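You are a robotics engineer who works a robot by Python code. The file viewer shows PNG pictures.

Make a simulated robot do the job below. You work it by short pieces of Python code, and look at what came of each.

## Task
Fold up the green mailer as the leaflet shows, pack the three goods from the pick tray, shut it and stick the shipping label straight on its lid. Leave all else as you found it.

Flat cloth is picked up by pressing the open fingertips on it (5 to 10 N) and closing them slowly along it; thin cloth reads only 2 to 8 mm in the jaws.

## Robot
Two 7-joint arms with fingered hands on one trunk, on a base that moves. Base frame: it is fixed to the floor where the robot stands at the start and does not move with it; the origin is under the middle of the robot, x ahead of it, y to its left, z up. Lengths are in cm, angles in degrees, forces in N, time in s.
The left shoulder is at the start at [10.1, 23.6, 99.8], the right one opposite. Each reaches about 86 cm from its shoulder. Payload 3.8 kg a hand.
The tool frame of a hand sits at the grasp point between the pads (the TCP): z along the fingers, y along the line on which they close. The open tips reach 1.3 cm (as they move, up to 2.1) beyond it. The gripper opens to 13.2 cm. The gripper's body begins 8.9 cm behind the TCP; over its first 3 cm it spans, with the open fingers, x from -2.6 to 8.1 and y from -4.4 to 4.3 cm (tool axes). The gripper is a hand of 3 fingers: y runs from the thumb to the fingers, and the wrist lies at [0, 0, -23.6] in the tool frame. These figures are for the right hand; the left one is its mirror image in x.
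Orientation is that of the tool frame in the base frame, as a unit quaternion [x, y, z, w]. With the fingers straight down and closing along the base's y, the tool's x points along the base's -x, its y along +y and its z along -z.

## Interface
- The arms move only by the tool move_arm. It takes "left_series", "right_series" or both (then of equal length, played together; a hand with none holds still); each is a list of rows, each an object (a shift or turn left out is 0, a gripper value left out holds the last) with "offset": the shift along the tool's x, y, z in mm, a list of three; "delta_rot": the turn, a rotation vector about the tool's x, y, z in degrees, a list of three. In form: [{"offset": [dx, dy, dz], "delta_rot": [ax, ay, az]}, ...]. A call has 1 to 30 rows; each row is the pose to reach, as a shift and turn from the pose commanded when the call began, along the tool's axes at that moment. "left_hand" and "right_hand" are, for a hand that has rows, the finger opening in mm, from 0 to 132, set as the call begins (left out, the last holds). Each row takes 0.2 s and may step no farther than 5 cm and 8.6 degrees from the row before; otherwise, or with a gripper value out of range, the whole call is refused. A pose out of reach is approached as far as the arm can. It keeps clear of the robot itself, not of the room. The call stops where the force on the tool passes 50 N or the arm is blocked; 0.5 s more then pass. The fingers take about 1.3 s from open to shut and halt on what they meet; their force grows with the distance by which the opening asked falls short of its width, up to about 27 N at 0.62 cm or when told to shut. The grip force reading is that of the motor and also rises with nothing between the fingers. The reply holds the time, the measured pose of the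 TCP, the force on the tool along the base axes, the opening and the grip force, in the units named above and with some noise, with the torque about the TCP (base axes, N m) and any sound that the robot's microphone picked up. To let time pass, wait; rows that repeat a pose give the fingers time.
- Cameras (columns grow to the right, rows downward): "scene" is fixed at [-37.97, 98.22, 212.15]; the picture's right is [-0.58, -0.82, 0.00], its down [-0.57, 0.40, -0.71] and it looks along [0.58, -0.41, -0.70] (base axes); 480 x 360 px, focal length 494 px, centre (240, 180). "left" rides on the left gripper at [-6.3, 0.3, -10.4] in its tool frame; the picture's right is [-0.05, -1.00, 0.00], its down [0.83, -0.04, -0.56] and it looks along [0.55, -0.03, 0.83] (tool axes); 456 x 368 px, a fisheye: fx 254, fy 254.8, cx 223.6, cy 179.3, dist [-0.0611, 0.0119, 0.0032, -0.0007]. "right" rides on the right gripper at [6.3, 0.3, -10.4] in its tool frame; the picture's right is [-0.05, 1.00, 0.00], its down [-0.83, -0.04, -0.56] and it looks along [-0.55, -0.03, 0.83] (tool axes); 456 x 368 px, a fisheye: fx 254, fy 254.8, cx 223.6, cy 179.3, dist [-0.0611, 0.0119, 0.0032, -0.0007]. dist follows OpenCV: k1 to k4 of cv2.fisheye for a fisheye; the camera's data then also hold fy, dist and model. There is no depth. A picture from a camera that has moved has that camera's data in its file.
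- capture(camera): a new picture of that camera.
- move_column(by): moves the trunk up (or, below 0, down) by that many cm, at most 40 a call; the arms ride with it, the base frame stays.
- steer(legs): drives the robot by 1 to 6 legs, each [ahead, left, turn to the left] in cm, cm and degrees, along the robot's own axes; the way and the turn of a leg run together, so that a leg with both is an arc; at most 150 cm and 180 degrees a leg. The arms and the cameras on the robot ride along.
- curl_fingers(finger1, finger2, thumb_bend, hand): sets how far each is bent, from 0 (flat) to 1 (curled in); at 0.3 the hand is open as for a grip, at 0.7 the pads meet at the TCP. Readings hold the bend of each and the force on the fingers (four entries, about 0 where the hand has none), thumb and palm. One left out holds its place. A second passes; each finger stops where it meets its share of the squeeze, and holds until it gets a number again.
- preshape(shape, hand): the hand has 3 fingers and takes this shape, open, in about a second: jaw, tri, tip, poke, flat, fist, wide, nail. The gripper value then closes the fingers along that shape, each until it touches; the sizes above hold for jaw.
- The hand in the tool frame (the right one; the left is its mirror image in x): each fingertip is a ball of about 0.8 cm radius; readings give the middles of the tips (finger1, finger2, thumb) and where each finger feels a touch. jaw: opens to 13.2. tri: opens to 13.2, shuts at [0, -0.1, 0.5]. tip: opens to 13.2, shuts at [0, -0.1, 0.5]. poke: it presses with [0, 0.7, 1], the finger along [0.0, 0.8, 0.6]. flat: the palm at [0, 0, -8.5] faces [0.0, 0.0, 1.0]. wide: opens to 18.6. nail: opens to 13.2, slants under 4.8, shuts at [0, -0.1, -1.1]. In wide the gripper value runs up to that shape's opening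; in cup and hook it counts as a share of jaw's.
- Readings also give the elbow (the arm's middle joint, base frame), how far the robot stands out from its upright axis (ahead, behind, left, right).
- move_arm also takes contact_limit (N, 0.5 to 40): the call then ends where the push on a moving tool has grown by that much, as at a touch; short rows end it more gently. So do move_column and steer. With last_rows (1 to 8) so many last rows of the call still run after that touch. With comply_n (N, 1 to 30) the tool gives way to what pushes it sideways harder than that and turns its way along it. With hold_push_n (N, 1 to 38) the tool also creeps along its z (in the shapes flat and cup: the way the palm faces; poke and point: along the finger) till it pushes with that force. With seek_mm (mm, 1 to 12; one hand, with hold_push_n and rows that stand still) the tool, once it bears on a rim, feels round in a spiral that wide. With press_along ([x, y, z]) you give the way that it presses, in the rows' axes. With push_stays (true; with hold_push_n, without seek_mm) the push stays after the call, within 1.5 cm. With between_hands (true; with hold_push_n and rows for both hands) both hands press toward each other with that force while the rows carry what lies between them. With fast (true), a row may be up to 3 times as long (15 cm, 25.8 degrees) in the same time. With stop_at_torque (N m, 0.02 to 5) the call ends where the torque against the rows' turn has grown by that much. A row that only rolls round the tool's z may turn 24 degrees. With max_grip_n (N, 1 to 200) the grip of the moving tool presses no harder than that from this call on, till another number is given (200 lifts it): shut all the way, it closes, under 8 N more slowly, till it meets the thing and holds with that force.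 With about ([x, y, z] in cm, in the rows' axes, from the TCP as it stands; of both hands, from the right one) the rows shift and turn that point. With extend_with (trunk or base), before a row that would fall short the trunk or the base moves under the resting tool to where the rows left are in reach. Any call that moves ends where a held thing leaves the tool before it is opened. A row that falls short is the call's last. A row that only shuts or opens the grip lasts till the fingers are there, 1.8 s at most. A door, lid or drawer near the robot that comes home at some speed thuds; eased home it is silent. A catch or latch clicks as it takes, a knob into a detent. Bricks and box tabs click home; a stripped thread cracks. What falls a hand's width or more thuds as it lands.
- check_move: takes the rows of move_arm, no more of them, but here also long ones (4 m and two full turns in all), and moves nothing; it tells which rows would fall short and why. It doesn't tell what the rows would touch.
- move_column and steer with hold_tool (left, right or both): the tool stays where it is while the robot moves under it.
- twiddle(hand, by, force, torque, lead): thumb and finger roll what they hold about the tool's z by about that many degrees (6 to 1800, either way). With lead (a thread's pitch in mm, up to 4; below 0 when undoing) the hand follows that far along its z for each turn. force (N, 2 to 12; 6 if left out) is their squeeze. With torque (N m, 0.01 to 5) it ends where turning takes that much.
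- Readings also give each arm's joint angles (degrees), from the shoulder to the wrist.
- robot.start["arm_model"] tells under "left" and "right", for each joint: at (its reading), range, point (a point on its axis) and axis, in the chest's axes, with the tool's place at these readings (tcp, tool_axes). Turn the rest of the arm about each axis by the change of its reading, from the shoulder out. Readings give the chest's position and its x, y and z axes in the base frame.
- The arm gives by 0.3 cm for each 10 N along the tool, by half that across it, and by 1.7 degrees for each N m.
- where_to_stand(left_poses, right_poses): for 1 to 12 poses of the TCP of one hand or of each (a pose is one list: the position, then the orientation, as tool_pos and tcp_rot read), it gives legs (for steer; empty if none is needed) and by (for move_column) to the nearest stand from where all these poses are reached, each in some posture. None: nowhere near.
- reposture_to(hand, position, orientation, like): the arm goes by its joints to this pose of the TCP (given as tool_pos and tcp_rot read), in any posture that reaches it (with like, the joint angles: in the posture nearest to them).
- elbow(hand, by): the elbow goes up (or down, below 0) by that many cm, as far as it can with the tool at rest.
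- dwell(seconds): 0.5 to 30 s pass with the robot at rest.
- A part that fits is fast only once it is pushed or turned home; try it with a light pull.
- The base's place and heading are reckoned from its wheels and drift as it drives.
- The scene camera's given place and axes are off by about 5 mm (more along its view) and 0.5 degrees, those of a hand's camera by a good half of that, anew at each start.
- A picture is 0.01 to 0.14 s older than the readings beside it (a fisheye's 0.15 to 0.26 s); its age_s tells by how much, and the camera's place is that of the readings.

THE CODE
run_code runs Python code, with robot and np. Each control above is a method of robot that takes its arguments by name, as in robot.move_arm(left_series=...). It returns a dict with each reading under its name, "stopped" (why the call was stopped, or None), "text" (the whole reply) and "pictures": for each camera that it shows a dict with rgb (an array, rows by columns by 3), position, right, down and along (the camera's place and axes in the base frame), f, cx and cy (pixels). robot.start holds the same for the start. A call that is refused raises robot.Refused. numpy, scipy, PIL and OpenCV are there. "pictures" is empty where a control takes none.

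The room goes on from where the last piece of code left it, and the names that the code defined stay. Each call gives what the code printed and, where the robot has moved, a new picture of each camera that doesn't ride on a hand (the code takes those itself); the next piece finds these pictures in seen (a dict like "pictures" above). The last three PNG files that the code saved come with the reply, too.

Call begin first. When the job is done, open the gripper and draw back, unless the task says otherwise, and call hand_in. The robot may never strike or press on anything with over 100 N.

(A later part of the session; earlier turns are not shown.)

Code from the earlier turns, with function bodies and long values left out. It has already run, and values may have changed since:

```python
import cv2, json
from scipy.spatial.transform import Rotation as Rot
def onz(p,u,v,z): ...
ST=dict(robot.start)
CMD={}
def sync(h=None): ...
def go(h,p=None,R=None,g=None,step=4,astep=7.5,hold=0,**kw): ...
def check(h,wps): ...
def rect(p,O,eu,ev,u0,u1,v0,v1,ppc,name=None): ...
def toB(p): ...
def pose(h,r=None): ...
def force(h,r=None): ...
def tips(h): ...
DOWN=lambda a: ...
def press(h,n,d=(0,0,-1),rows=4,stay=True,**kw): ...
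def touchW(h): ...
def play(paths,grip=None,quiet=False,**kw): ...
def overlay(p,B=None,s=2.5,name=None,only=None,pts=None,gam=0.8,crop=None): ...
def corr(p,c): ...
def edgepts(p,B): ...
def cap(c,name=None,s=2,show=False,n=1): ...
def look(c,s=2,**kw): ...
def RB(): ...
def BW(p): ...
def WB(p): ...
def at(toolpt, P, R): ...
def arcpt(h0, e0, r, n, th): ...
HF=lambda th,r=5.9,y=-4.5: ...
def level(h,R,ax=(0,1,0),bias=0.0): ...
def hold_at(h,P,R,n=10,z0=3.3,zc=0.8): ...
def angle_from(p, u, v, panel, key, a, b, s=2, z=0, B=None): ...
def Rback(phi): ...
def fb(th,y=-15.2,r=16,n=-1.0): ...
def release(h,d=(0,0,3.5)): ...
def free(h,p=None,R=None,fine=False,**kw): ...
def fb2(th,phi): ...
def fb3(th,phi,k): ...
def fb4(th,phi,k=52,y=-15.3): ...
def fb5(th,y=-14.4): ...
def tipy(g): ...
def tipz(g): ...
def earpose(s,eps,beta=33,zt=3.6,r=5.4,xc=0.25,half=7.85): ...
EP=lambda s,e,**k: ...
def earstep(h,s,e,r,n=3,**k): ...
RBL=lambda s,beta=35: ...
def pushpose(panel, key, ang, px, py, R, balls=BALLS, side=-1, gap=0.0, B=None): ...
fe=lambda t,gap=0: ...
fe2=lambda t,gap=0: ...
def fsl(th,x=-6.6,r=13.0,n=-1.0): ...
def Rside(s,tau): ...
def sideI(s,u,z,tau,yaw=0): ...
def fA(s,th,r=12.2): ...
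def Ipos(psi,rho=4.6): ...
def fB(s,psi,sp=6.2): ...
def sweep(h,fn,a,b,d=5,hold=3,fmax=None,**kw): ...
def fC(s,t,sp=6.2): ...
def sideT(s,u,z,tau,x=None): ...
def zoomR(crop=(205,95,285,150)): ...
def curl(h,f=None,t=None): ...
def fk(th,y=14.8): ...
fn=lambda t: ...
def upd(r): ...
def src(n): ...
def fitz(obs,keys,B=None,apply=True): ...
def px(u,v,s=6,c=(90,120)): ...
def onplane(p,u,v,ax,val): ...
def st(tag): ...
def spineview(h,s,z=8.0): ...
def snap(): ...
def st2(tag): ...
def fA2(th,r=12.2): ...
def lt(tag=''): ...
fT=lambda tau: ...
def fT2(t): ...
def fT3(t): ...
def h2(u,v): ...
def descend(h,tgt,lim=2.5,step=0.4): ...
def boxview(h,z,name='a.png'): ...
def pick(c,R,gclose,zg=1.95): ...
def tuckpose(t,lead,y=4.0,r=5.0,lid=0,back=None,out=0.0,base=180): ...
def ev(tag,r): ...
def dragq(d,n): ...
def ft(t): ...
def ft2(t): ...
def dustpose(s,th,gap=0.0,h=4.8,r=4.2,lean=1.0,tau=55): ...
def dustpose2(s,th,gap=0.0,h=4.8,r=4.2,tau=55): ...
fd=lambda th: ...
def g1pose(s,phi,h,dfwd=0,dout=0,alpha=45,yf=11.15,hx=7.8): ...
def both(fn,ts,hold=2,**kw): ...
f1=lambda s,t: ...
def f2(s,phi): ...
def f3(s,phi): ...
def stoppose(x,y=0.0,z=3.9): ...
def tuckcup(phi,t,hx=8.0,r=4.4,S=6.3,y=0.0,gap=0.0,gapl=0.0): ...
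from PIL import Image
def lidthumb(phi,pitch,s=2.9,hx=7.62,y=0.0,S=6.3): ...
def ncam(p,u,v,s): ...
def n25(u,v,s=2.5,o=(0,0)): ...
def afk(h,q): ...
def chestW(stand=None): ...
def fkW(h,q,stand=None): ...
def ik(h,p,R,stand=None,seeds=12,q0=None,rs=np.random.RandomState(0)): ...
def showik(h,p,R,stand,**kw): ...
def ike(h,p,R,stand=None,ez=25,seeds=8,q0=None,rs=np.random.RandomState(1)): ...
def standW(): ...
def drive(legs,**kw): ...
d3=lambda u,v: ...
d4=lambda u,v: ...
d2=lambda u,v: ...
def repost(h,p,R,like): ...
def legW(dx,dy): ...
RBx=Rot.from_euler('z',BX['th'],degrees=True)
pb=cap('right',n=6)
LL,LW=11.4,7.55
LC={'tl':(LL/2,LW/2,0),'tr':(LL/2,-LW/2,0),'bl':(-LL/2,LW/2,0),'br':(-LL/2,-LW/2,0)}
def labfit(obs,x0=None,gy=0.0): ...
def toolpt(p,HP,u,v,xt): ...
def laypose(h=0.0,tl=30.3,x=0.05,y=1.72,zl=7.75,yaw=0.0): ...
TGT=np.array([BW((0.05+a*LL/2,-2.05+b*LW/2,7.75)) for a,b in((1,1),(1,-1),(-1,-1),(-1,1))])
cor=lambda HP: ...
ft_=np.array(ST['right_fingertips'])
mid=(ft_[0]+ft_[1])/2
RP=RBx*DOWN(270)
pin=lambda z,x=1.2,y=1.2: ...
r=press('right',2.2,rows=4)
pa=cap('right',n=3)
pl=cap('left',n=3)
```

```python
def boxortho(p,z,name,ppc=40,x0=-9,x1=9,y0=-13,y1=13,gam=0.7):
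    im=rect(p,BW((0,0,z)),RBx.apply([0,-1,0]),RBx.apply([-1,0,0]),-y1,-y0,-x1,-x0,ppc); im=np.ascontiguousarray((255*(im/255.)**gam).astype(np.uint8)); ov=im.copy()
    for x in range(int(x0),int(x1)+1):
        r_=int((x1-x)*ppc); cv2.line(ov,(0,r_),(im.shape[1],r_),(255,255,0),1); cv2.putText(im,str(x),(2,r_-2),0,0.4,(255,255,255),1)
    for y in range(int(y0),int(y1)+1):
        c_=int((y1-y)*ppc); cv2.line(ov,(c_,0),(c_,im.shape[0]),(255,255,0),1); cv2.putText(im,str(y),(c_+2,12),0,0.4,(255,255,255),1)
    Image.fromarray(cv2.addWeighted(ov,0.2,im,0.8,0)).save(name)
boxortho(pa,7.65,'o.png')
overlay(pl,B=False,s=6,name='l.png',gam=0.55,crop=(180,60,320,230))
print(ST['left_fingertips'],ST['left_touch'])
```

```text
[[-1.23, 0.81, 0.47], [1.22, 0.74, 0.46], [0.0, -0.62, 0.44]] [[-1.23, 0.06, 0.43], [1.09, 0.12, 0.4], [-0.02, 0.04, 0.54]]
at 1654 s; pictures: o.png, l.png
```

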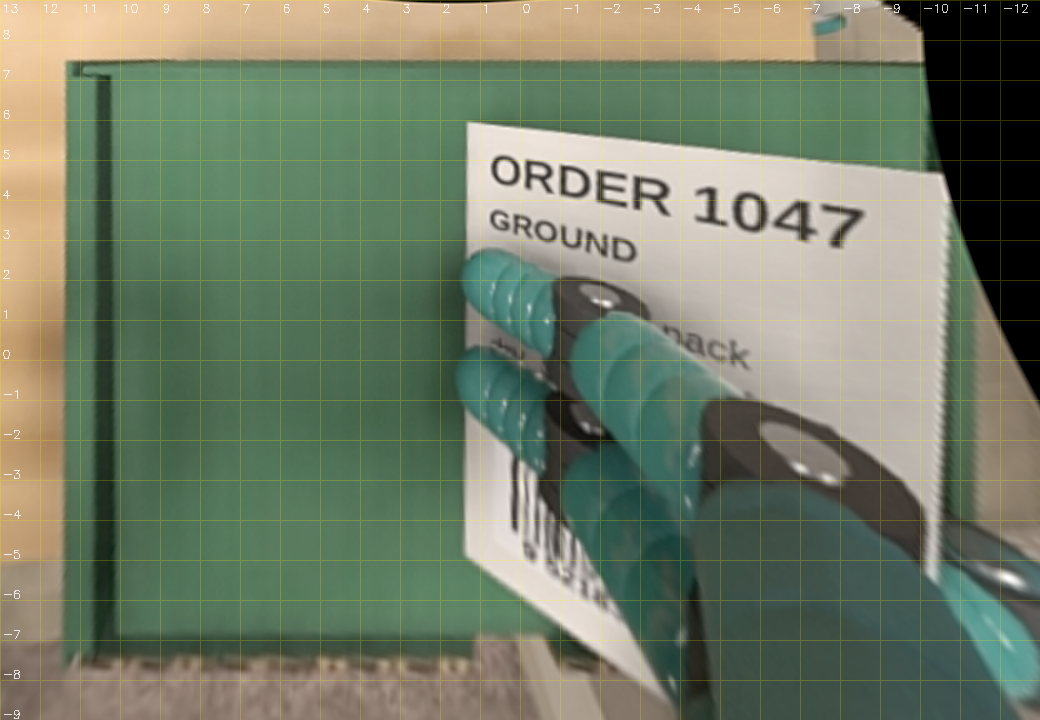

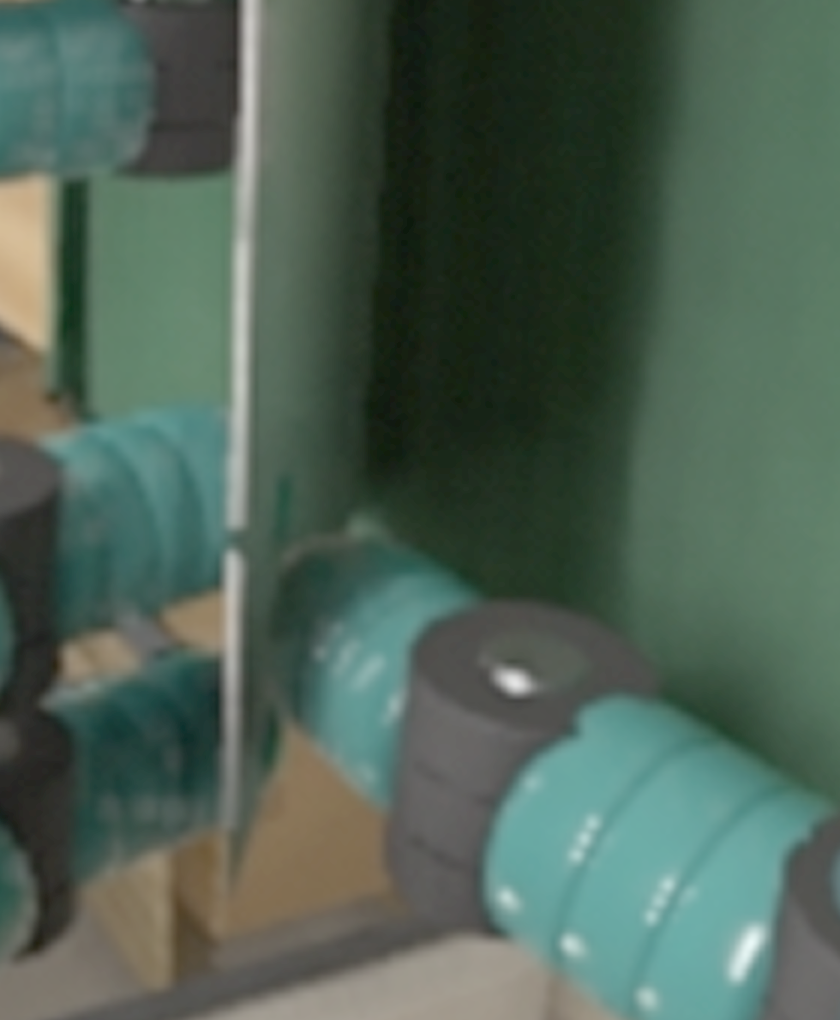

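```python
print(ST['left_bend'])
curl('left',0.62,None)
print(ST['left_fingertips'],ST['right_finger forces'],force('right'),[WB(t).round(2) for t in tips('right')],[l for l in ST['text'].split('\n') if 'press' in l])
pa=cap('right',n=3); pl=cap('left',n=3)
boxortho(pa,7.55,'o.png',ppc=30)
overlay(pl,B=False,s=2,name='l.png',gam=0.7)
```

```text
[0.7, 0.71, 0.7]
curl 0.62 None bend [0.66, 0.67, 0.7] F [ 0.1 -0.2 -0.1] ff [0.1, 0.0, 0.1, 0.1, 0.2, 0.0] tips [array([-3. , -2.7, 12.3]), array([-5.4, -2.8, 12.2]), array([-4.1, -3.7, 10.5])]
[[-1.16, 1.38, 0.56], [1.25, 1.32, 0.5], [0.0, -0.62, 0.44]] [2.3, 0.0, 0.0, 0.0, 0.1, 0.1] [-0.05  0.86  2.3 ] [array([2.43, 0.76, 8.95]), array([0.08, 0.85, 8.92]), array([ 2.28, 13.24,  9.36])] ['right_still pressing with: 2.2']
at 1655 s; pictures: scene, o.png, l.png
```

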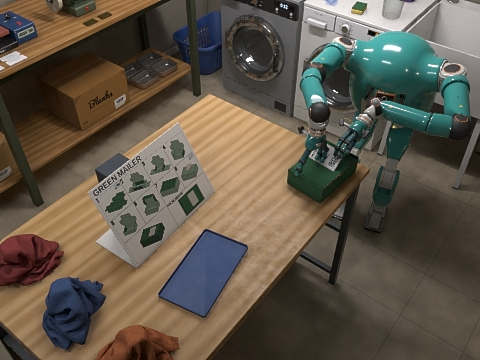

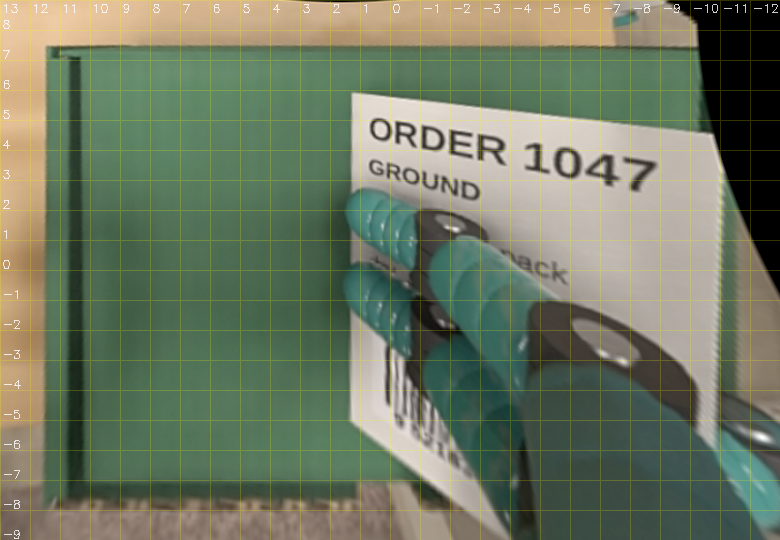

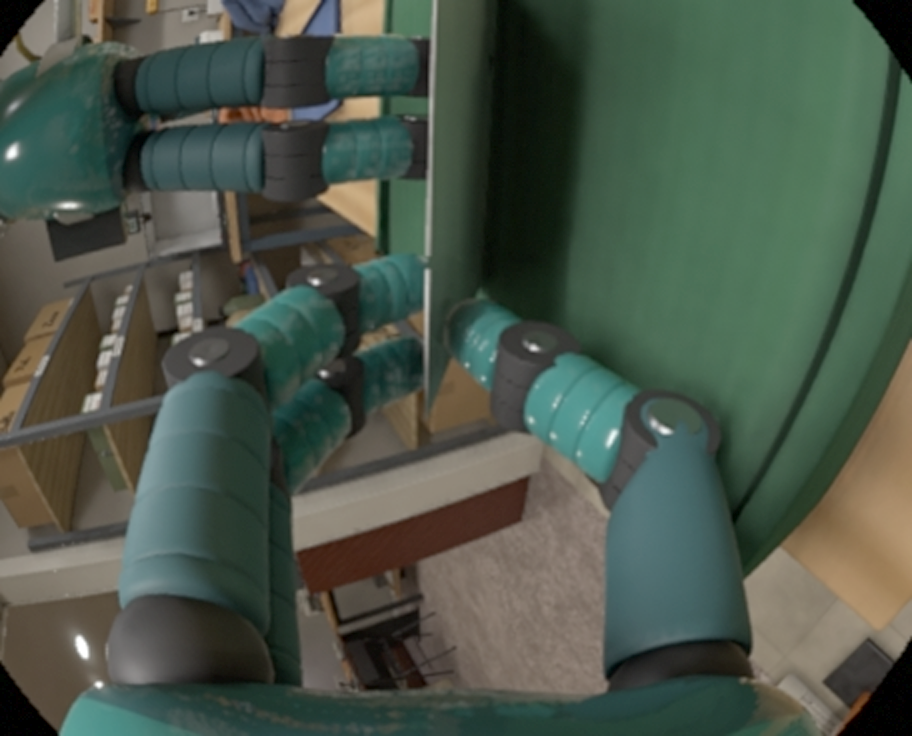

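```python
curl('left',0.55,None)
d=RBx.apply([0,-np.cos(np.radians(12)),np.sin(np.radians(12))])
p0,R0=CMD['left']
def slide(a,b,st=0.12):
    ps=[(p0+d*s,R0) for s in np.arange(a+st,b+1e-6,st)]
    r=play({'left':ps+[ps[-1]]*2},quiet=True)
    print(b,r['stopped'],'L',ST['left_finger forces'],'R',ST['right_finger forces'],[WB(t).round(2) for t in tips('right')][:2],WB(tips('left')[2]).round(2))
slide(0,1.2); 
pa=cap('right',n=2); pl=cap('left',n=2)
boxortho(pa,7.55,'o.png',ppc=30)
overlay(pl,B=False,s=2,name='l.png',gam=0.7)
```

```text
curl 0.55 None bend [0.63, 0.63, 0.7] F [-0.  -0.4 -0. ] ff [0.1, 0.0, 0.0, 0.0, 0.1, 0.0] tips [array([-2.9, -2.5, 12.9]), array([-5.3, -2.6, 12.8]), array([-4.1, -3.7, 10.5])]
1.2 None L [0.0, 0.0, 0.0, 0.0, 0.0, 0.1] R [1.7, 0.7, 0.1, 0.0, 0.1, 0.1] [array([2.33, 0.83, 8.66]), array([-0.02,  0.92,  8.63])] [-4.08 -4.99 10.7 ]
at 1659 s; pictures: scene, o.png, l.png
```

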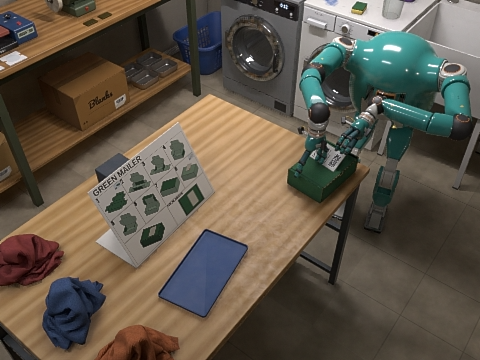

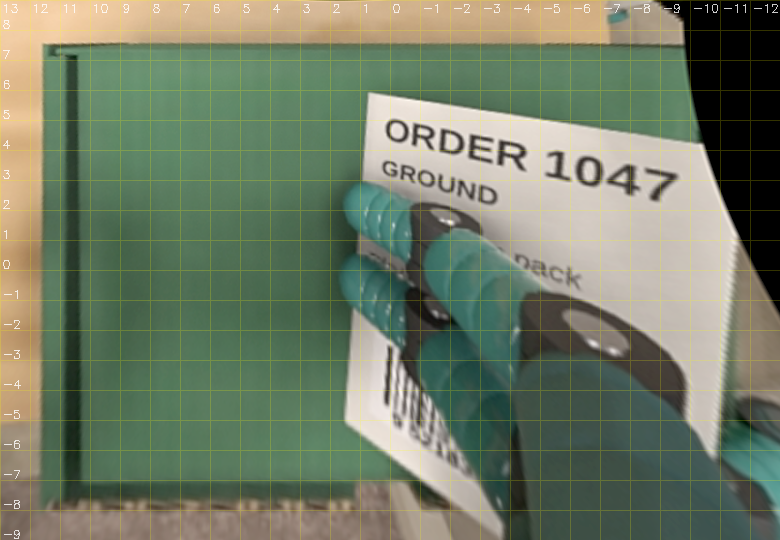

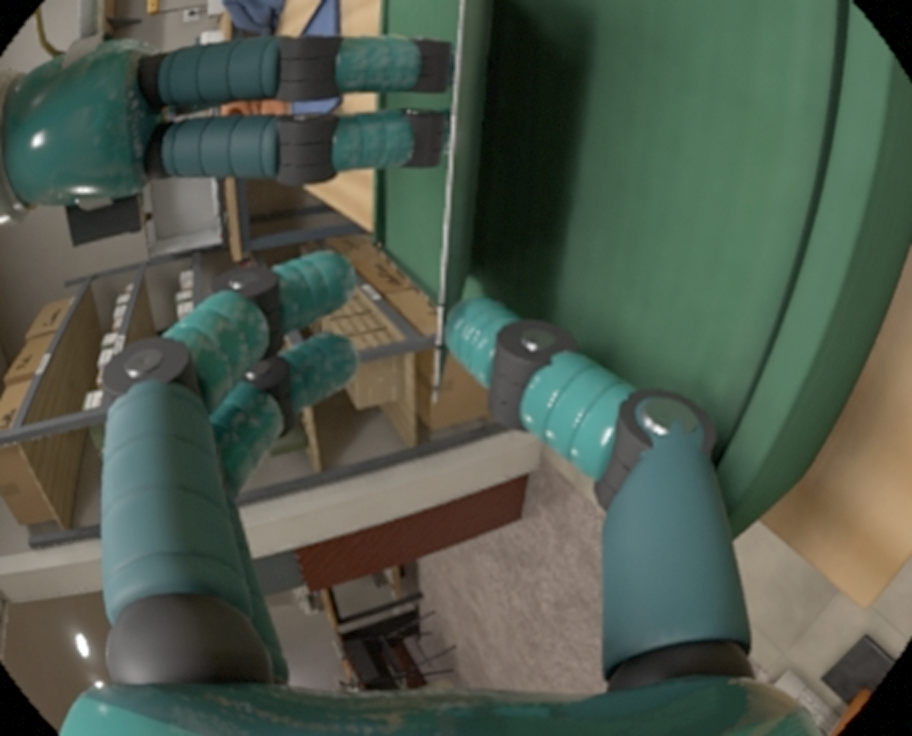

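```python
tgt=p0+RBx.apply([0.5,0.25,-0.15])
r=go('left',tgt,R0,step=0.4,quiet=True,hold=1)
print(r['stopped'],ST['left_finger forces'],ST['right_finger forces'],[WB(t).round(2) for t in tips('left')])
pl=cap('left',n=1); overlay(pl,B=False,s=2,name='l0.png',gam=0.7)
curl('left',0.72,None)
print(ST['left_fingertips'],ST['left_touch'])
pa=cap('right',n=2); pl=cap('left',n=2)
boxortho(pa,7.55,'o.png',ppc=30)
overlay(pl,B=False,s=2,name='l.png',gam=0.7)
```

```text
None [0.0, 0.0, 0.0, 0.0, 0.2, 0.1] [0.9, 0.6, 0.0, 0.0, 0.0, 0.0] [array([-2.35, -1.73, 13.71]), array([-4.68, -1.69, 13.79]), array([-3.43, -3.51, 10.33])]
curl 0.72 None bend [0.59, 0.59, 0.7] F [-0.2 -0.  -0.3] ff [0.1, 0.0, 0.1, 0.1, 0.2, 0.0] tips [array([-2.3, -2. , 13.2]), array([-4.8, -2.1, 13.1]), array([-3.4, -3.5, 10.4])]
Traceback (most recent call last):
  File "code277", line 7, in <module>
    print(ST['left_fingertips'],ST['left_touch'])
                                ~~^^^^^^^^^^^^^^
KeyError: 'left_touch'
at 1662 s; pictures: scene, l0.png
```

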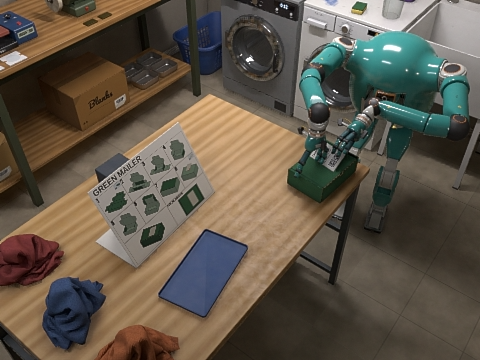

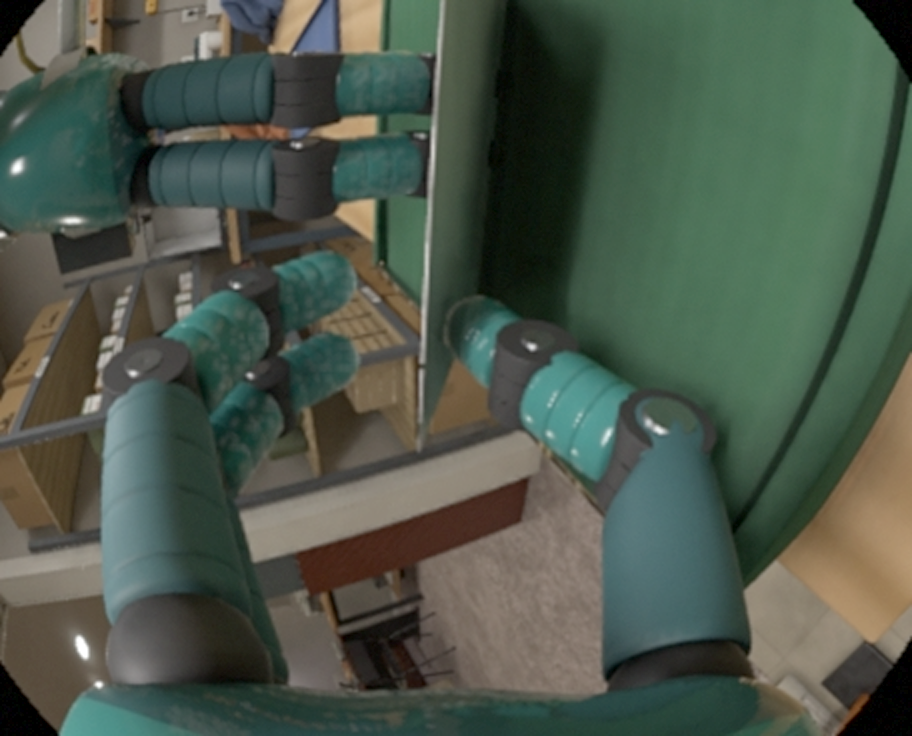

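```python
for i in range(5):
    upd(robot.dwell(seconds=0.8)); print(ST['left_bend'],ST['left_finger forces'],ST['right_finger forces'],ST['left_fingertips'])
    if ST['left_finger forces'][4]>2: break
pl=cap('left',n=1); overlay(pl,B=False,s=2,name='l0.png',gam=0.7)
pa=cap('right',n=1); boxortho(pa,7.55,'o.png',ppc=30)
```

```text
[0.64, 0.64, 0.7] [0.0, 0.0, 0.1, 0.0, 0.3, 0.0] [1.8, 0.8, 0.1, 0.1, 0.1, 0.1] [[-1.23, 1.77, 0.65], [1.23, 1.81, 0.5], [-0.06, -0.66, 0.46]]
[0.69, 0.68, 0.7] [0.2, 0.0, 0.0, 0.0, 0.4, 0.0] [1.5, 0.9, 0.1, 0.1, 0.0, 0.0] [[-1.19, 1.02, 0.38], [1.14, 1.08, 0.39], [-0.06, -0.66, 0.46]]
[0.71, 0.71, 0.7] [0.8, 1.2, 0.0, 0.0, 2.1, 0.0] [1.6, 0.8, 0.0, 0.0, 0.1, 0.0] [[-1.26, 0.72, 0.31], [1.21, 0.65, 0.37], [0.02, -0.77, 0.55]]
at 1664 s; pictures: scene, l0.png, o.png
```

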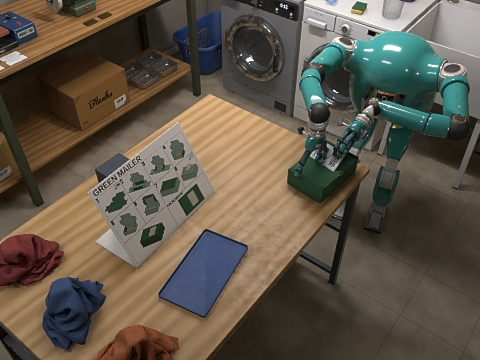

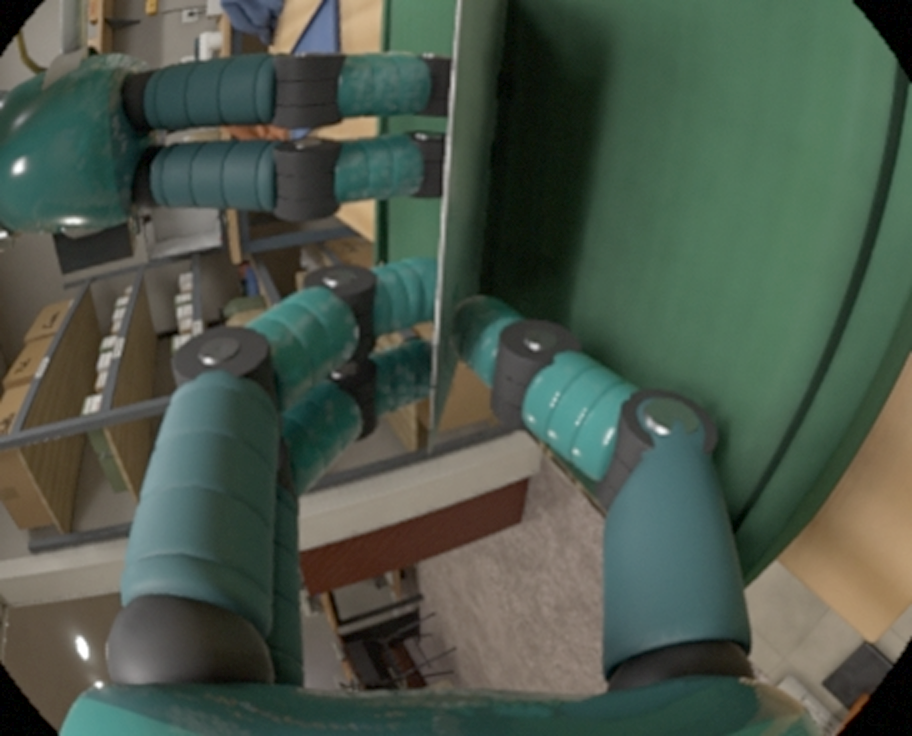

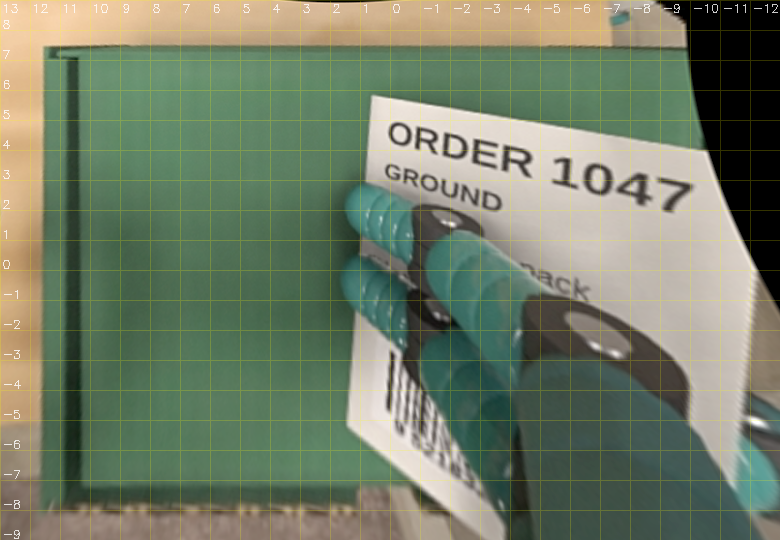

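```python
release('right',(0,0.5,3.0))
play({'left':[CMD['left']]*3},{'left':0},max_grip_n=4,quiet=True)
print(ST['left_finger forces'],ST['left_fingertips'])
free('left',CMD['left'][0]+[0,0,1.5],step=0.5)
free('right',BW((8,3,14)),RBx*DOWN(270),g=130,hold=2)
upd(robot.dwell(seconds=0.8))
print(ST['left_finger forces'],ST['left_fingertips'])
pa=cap('right',n=4); pl=cap('left',n=3); HP1=pose('left')
overlay(pa,s=2.5,name='a.png',gam=0.8,pts=cor(HP1),only=['lid'])
overlay(pl,B=False,s=2.5,name='l.png',gam=0.7,pts=cor(HP1))
```

```text
[1.1, 1.3, 0.0, 0.0, 2.5, 0.1] [[-1.2, 0.82, 0.48], [1.17, 0.77, 0.43], [0.0, -0.75, 0.39]]
[1.5, 1.7, 0.1, 0.1, 3.1, 0.1] [[-1.19, 0.73, 0.38], [1.18, 0.74, 0.45], [0.0, -0.75, 0.39]]
at 1670 s; pictures: scene, a.png, l.png
```

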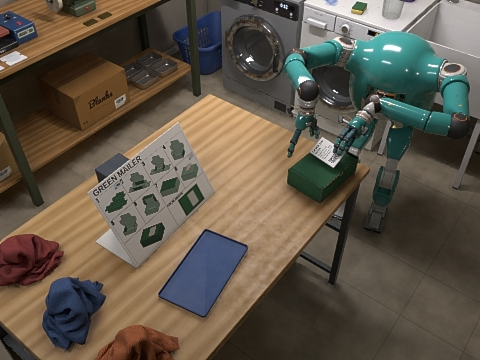

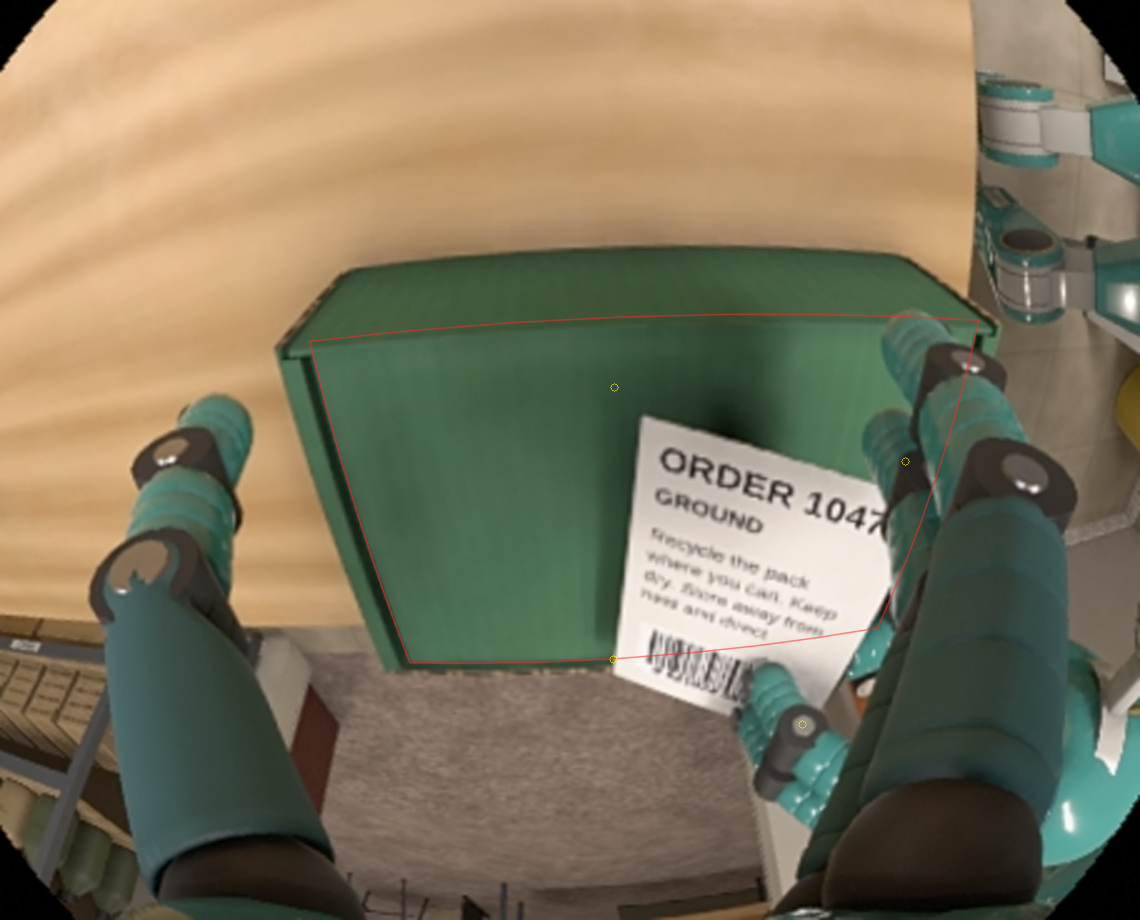

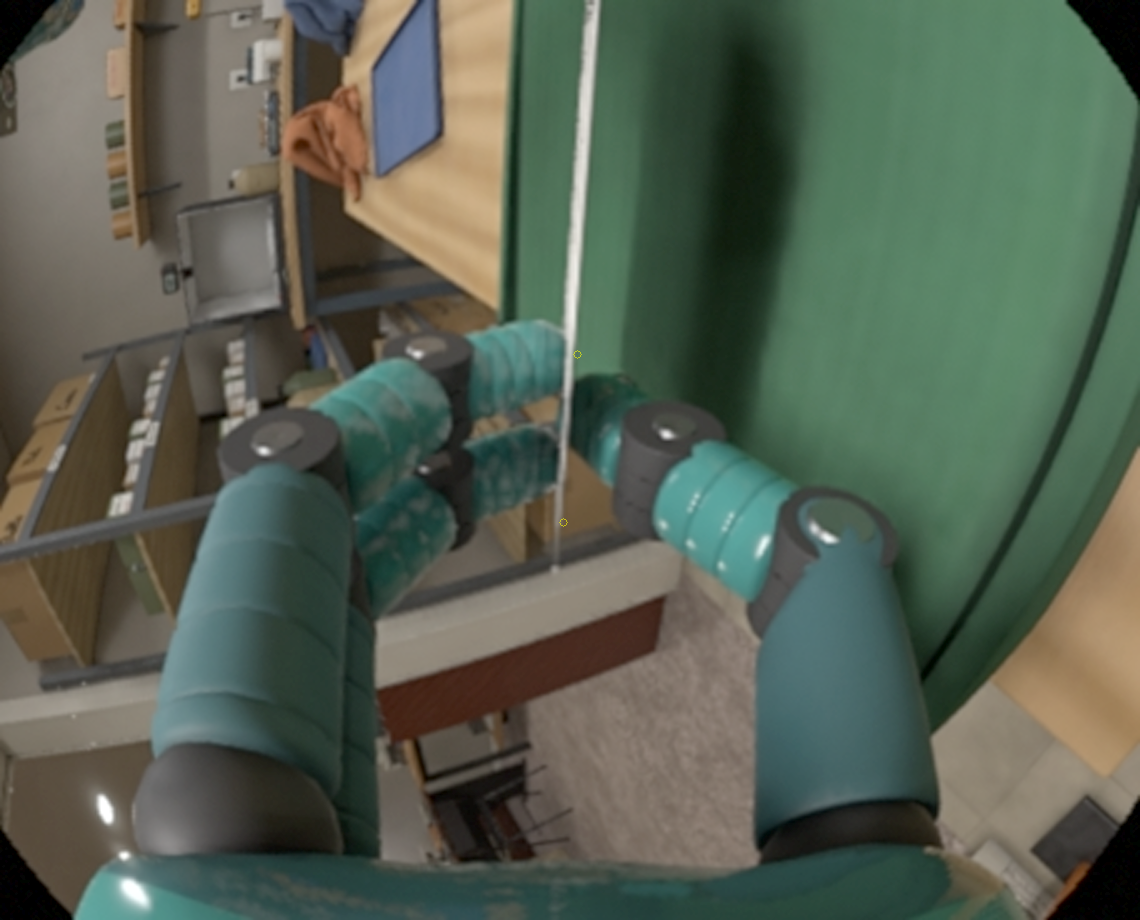

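```python
free('right',BW((9.5,-1.5,15)),RBx*DOWN(270),fine=True)
upd(robot.dwell(seconds=0.5))
pb=cap('right',n=4); HP2=pose('left'); pl2=cap('left',n=3)
overlay(pb,B=False,s=5,name='b.png',gam=0.8,crop=(170,130,370,310))
overlay(pl2,B=False,s=2.5,name='l.png',gam=0.7)
print(ST['left_finger forces'])
```

```text
[1.4, 1.6, 0.0, 0.1, 3.2, 0.0]
at 1672 s; pictures: scene, b.png, l.png
```

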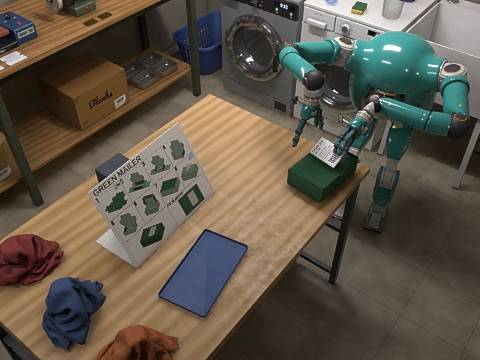

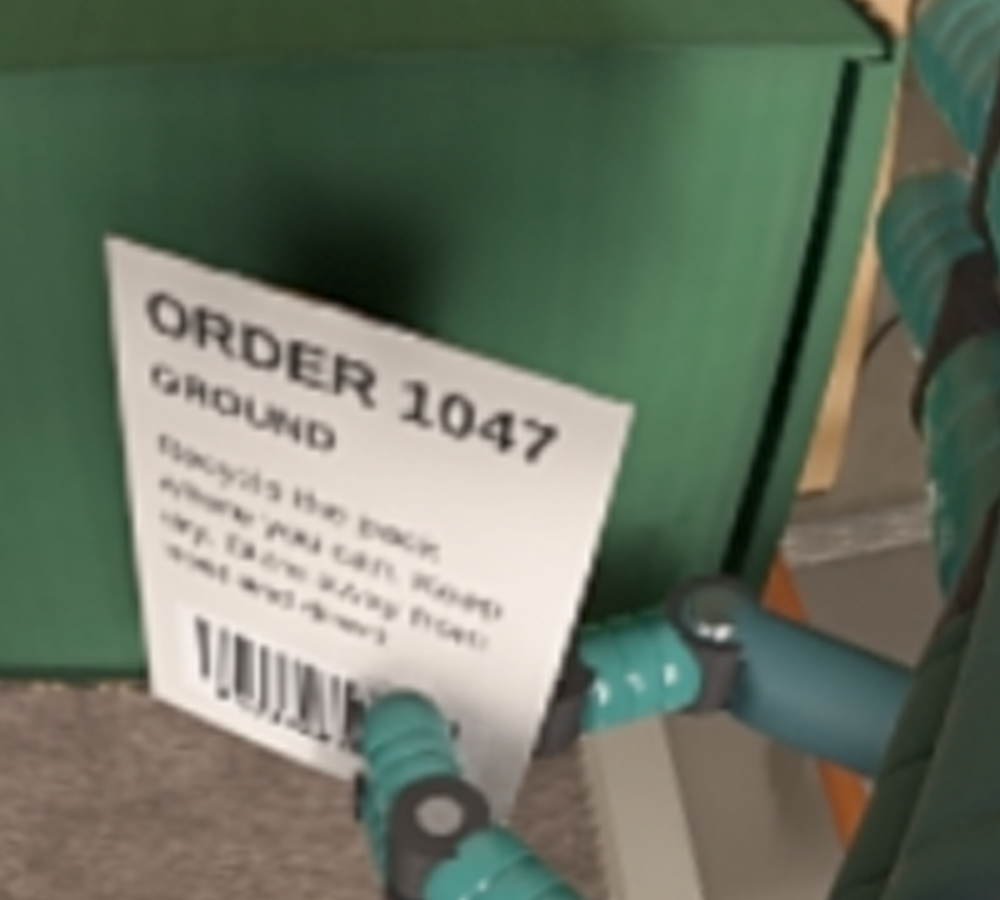

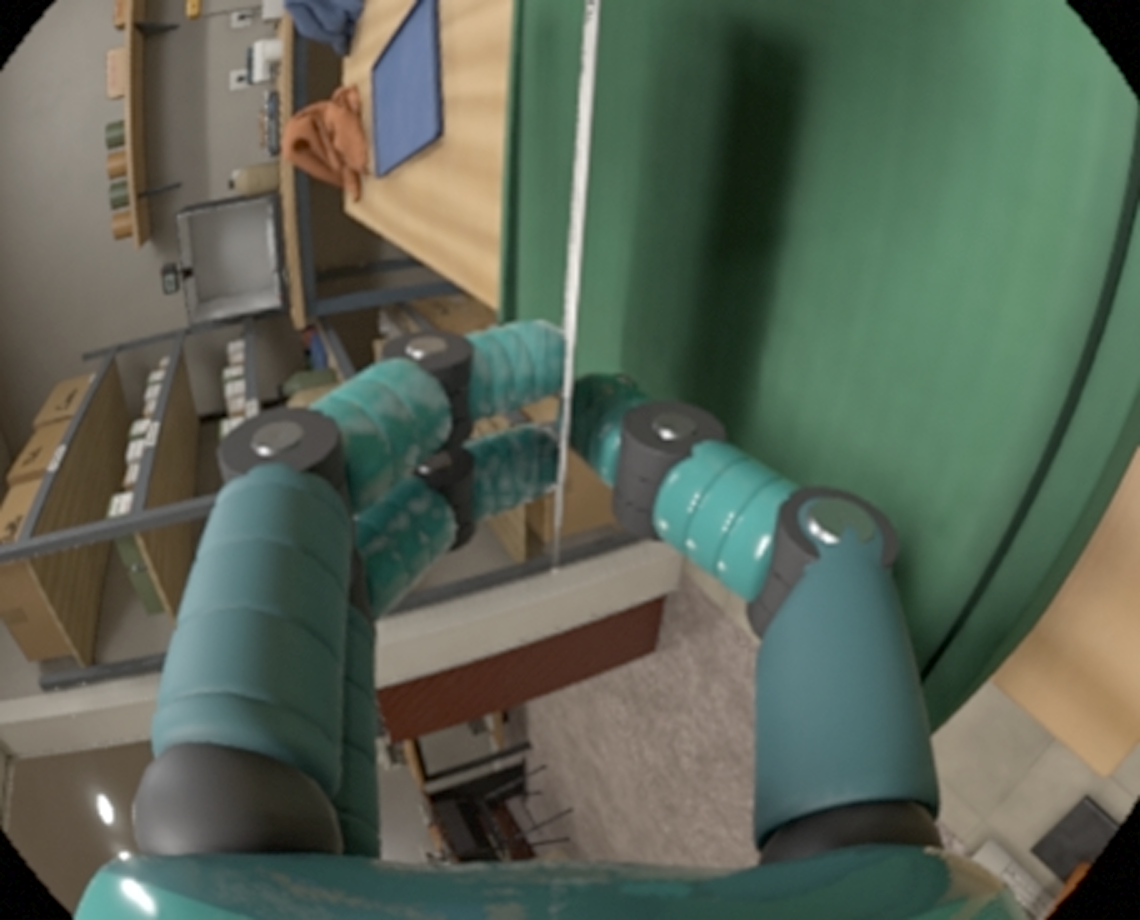

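```python
o5=lambda u,v:n25(u,v,5,(170,130))
obs=[(pa,HP1,'tl',n25(642,415)),(pa,HP1,'bl',n25(615,675)),(pb,HP2,'tl',o5(105,233)),(pb,HP2,'tr',o5(636,405)),(pb,HP2,'bl',o5(153,695)),(pl2,HP2,'br',n25(555,573))]
LCEN,LROT=labfit(obs)
print({k:(LCEN+LROT.apply(v)).round(2) for k,v in LC.items()})
print({k:WB(HP2[0]+HP2[1].apply(LCEN+LROT.apply(v))).round(2) for k,v in LC.items()})
print('grip pt in label frame',LROT.inv().apply(np.array([0,0,0.42])-LCEN).round(2))
```

```text
[-3.53 -0.12  2.02] [ 0.8 -3.4  1.4] [ 2.   0.1  0.7  0.7  1.1  1.5 -2.1  0.1  0.5  1.4  0.6 -2.5 -0.   0. ]
{'tl': array([-9.44, -0.31,  5.45]), 'tr': array([-8.99, -0.2 , -2.09]), 'bl': array([ 1.94, -0.04,  6.12]), 'br': array([ 2.38,  0.06, -1.41])}
{'tl': array([5.83, 1.06, 9.77]), 'tr': array([ 5.38, -5.6 , 13.31]), 'bl': array([-5.55,  1.75,  9.64]), 'br': array([-5.99, -4.9 , 13.18])}
grip pt in label frame [-3.43 -1.81  0.02]
at 1672 s; pictures: none, as the robot has not moved
```

```python
GP=np.array([0,0,0.42]); gl=LROT.inv().apply(GP-LCEN)
def lay2(tau,dl,h=0.0,x=0.1,y=1.82,zl=7.65,yaw=0.0):
    Rl=RBx*Rot.from_euler('z',yaw,degrees=True)*Rot.from_euler('x',-tau,degrees=True)
    G=BW((x,y,zl+h))+Rl.apply(gl-np.array([0,LW/2,0]))
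    Rt=Rl*LROT.inv()*Rot.from_euler('x',dl,degrees=True)
    return G-Rt.apply(GP),Rt
for a in [(28,0,1.0),(28,0,0),(18,22,0)]:
    p,R=lay2(*a); print(WB(p).round(2),RBx.inv().apply(R.apply([0,0,1])).round(2),'thumb',[WB(p+R.apply(q)).round(2) for q in [(0,-0.8,0.4),(0,-1.95,-1.5),(0,-3.95,-4.0)]])
check('left',[lay2(28,0,1),lay2(28,0,0),lay2(18,22,0)])
free('left',*lay2(28,0,0.9),step=0.5,fine=True)
r=descend('left',lay2(28,0,0),lim=1.5,step=0.2); print(r['stopped'])
r=sweep('left',lambda s:lay2(28-10*s/100,22*s/100),0,100,d=12)
upd(robot.dwell(seconds=0.5))
print(force('left'),ST['left_finger forces'],ST['left_fingertips'],[WB(t).round(2) for t in tips('left')])
pb=cap('right',n=4); pl=cap('left',n=2)
boxortho(pb,7.65,'o.png',ppc=40)
overlay(pl,B=False,s=2,name='l.png',gam=0.7)
```

```text
[-3.3  -3.47 11.48] [-0.06  0.89 -0.46] thumb [array([-3.31, -3.48, 10.58]), array([-3.17, -5.69, 10.43]), array([-2.97, -8.83,  9.8 ])]
[-3.3  -3.47 10.48] [-0.06  0.89 -0.46] thumb [array([-3.31, -3.48,  9.58]), array([-3.17, -5.69,  9.43]), array([-2.97, -8.83,  8.8 ])]
[-3.31 -3.81  9.66] [-0.05  0.77 -0.63] thumb [array([-3.29, -4.  ,  8.78]), array([-3.15, -6.2 ,  9.1 ]), array([-2.95, -9.39,  9.13])]
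every row is in reach
left fingertips at the last pose, as now bent (base frame): [[54.8, -8.8, 89.8], [52.5, -9.4, 89.8], [53.9, -9.9, 88.7]]
None
  100 F [-0.45  0.02  0.35] ff [1.9, 1.9, 0.1, 0.1, 3.5, 0.1] T [array([-2.1, -3.1,  9.3]), array([-4.4, -3.1,  9.5]), array([-3.3, -3.6,  9.4])]
[-0.32  0.06  0.66] [2.0, 1.8, 0.0, 0.0, 3.4, 0.0] [[-1.23, 0.85, 0.37], [1.18, 0.74, 0.45], [0.0, -0.75, 0.39]] [array([-2.13, -2.74, 10.07]), array([-4.54, -2.9 ,  9.93]), array([-3.29, -3.82,  8.81])]
at 1679 s; pictures: scene, o.png, l.png
```

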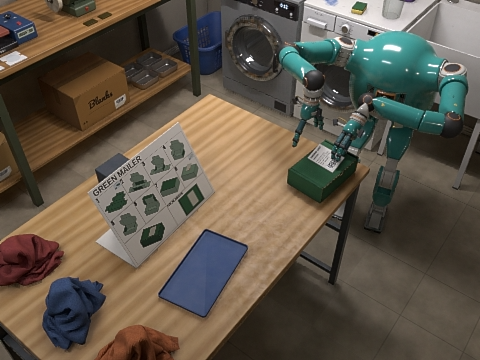

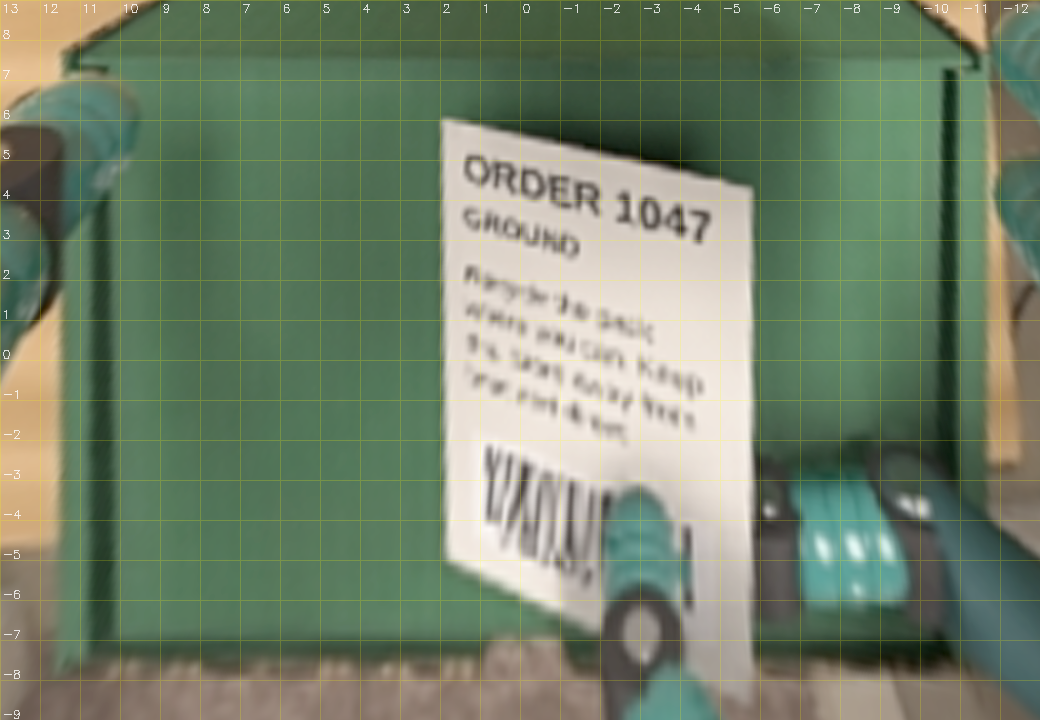

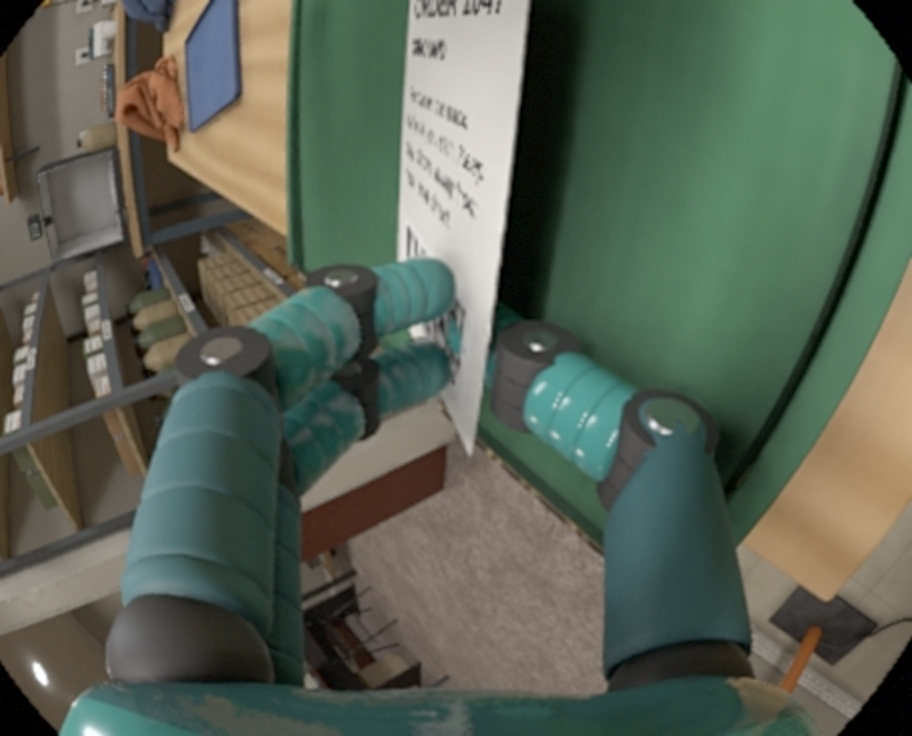

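```python
free('left',*lay2(18,22,x=-0.1,y=1.8,zl=7.42),step=0.15,hold=1)
free('right',BW((5,4.5,15.5)),RBx*DOWN(270),g=70,hold=4)
curl('right',None,0.25); upd(robot.dwell(seconds=1.5))
ft_=np.array(ST['right_fingertips']); mid=(ft_[0]+ft_[1])/2; print(ft_)
RP=RBx*Rot.from_euler('y',-1.5,degrees=True)*Rot.from_euler('z',2,degrees=True)*DOWN(270)
pin=lambda z,x=1.4,y=1.0: at(mid,(x,y,z),RP)
check('right',[pin(12),pin(8.2)])
free('right',*pin(12.5),step=2); free('right',*pin(9.5),step=1,fine=True)
upd(robot.dwell(seconds=0.5))
print([WB(t).round(2) for t in tips('right')],force('left'),ST['left_finger forces'],[WB(t).round(2) for t in tips('left')])
pb=cap('right',n=3); pl=cap('left',n=2)
boxortho(pb,7.5,'o.png',ppc=40)
overlay(pl,B=False,s=2,name='l.png',gam=0.7)
```

```text
curl None 0.25 bend [0.49, 0.49, 0.34] F [-0.2  0.1 -0.1] ff [0.0, 0.1, 0.0, 0.0, 0.0, 0.1] tips [array([ 6. ,  0.3, 15. ]), array([ 3.6,  0.3, 14.9]), array([ 4.8, 11.6, 15. ])]
[[ 1.18  4.2   0.46]
 [-1.2   4.21  0.57]
 [ 0.03 -8.05  0.09]]
every row is in reach
right fingertips at the last pose, as now bent (base frame): [[58.3, -3.7, 88.4], [55.9, -4.1, 88.3], [55.0, 8.2, 88.8]]
[array([2.67, 0.97, 9.7 ]), array([0.3 , 1.06, 9.51]), array([ 2.04, 13.26, 10.  ])] [-0.11 -0.19  0.6 ] [1.9, 2.0, 0.1, 0.1, 3.7, 0.0] [array([-2.19, -2.92,  9.75]), array([-4.65, -3.09,  9.72]), array([-3.42, -4.07,  8.58])]
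at 1688 s; pictures: scene, o.png, l.png
```

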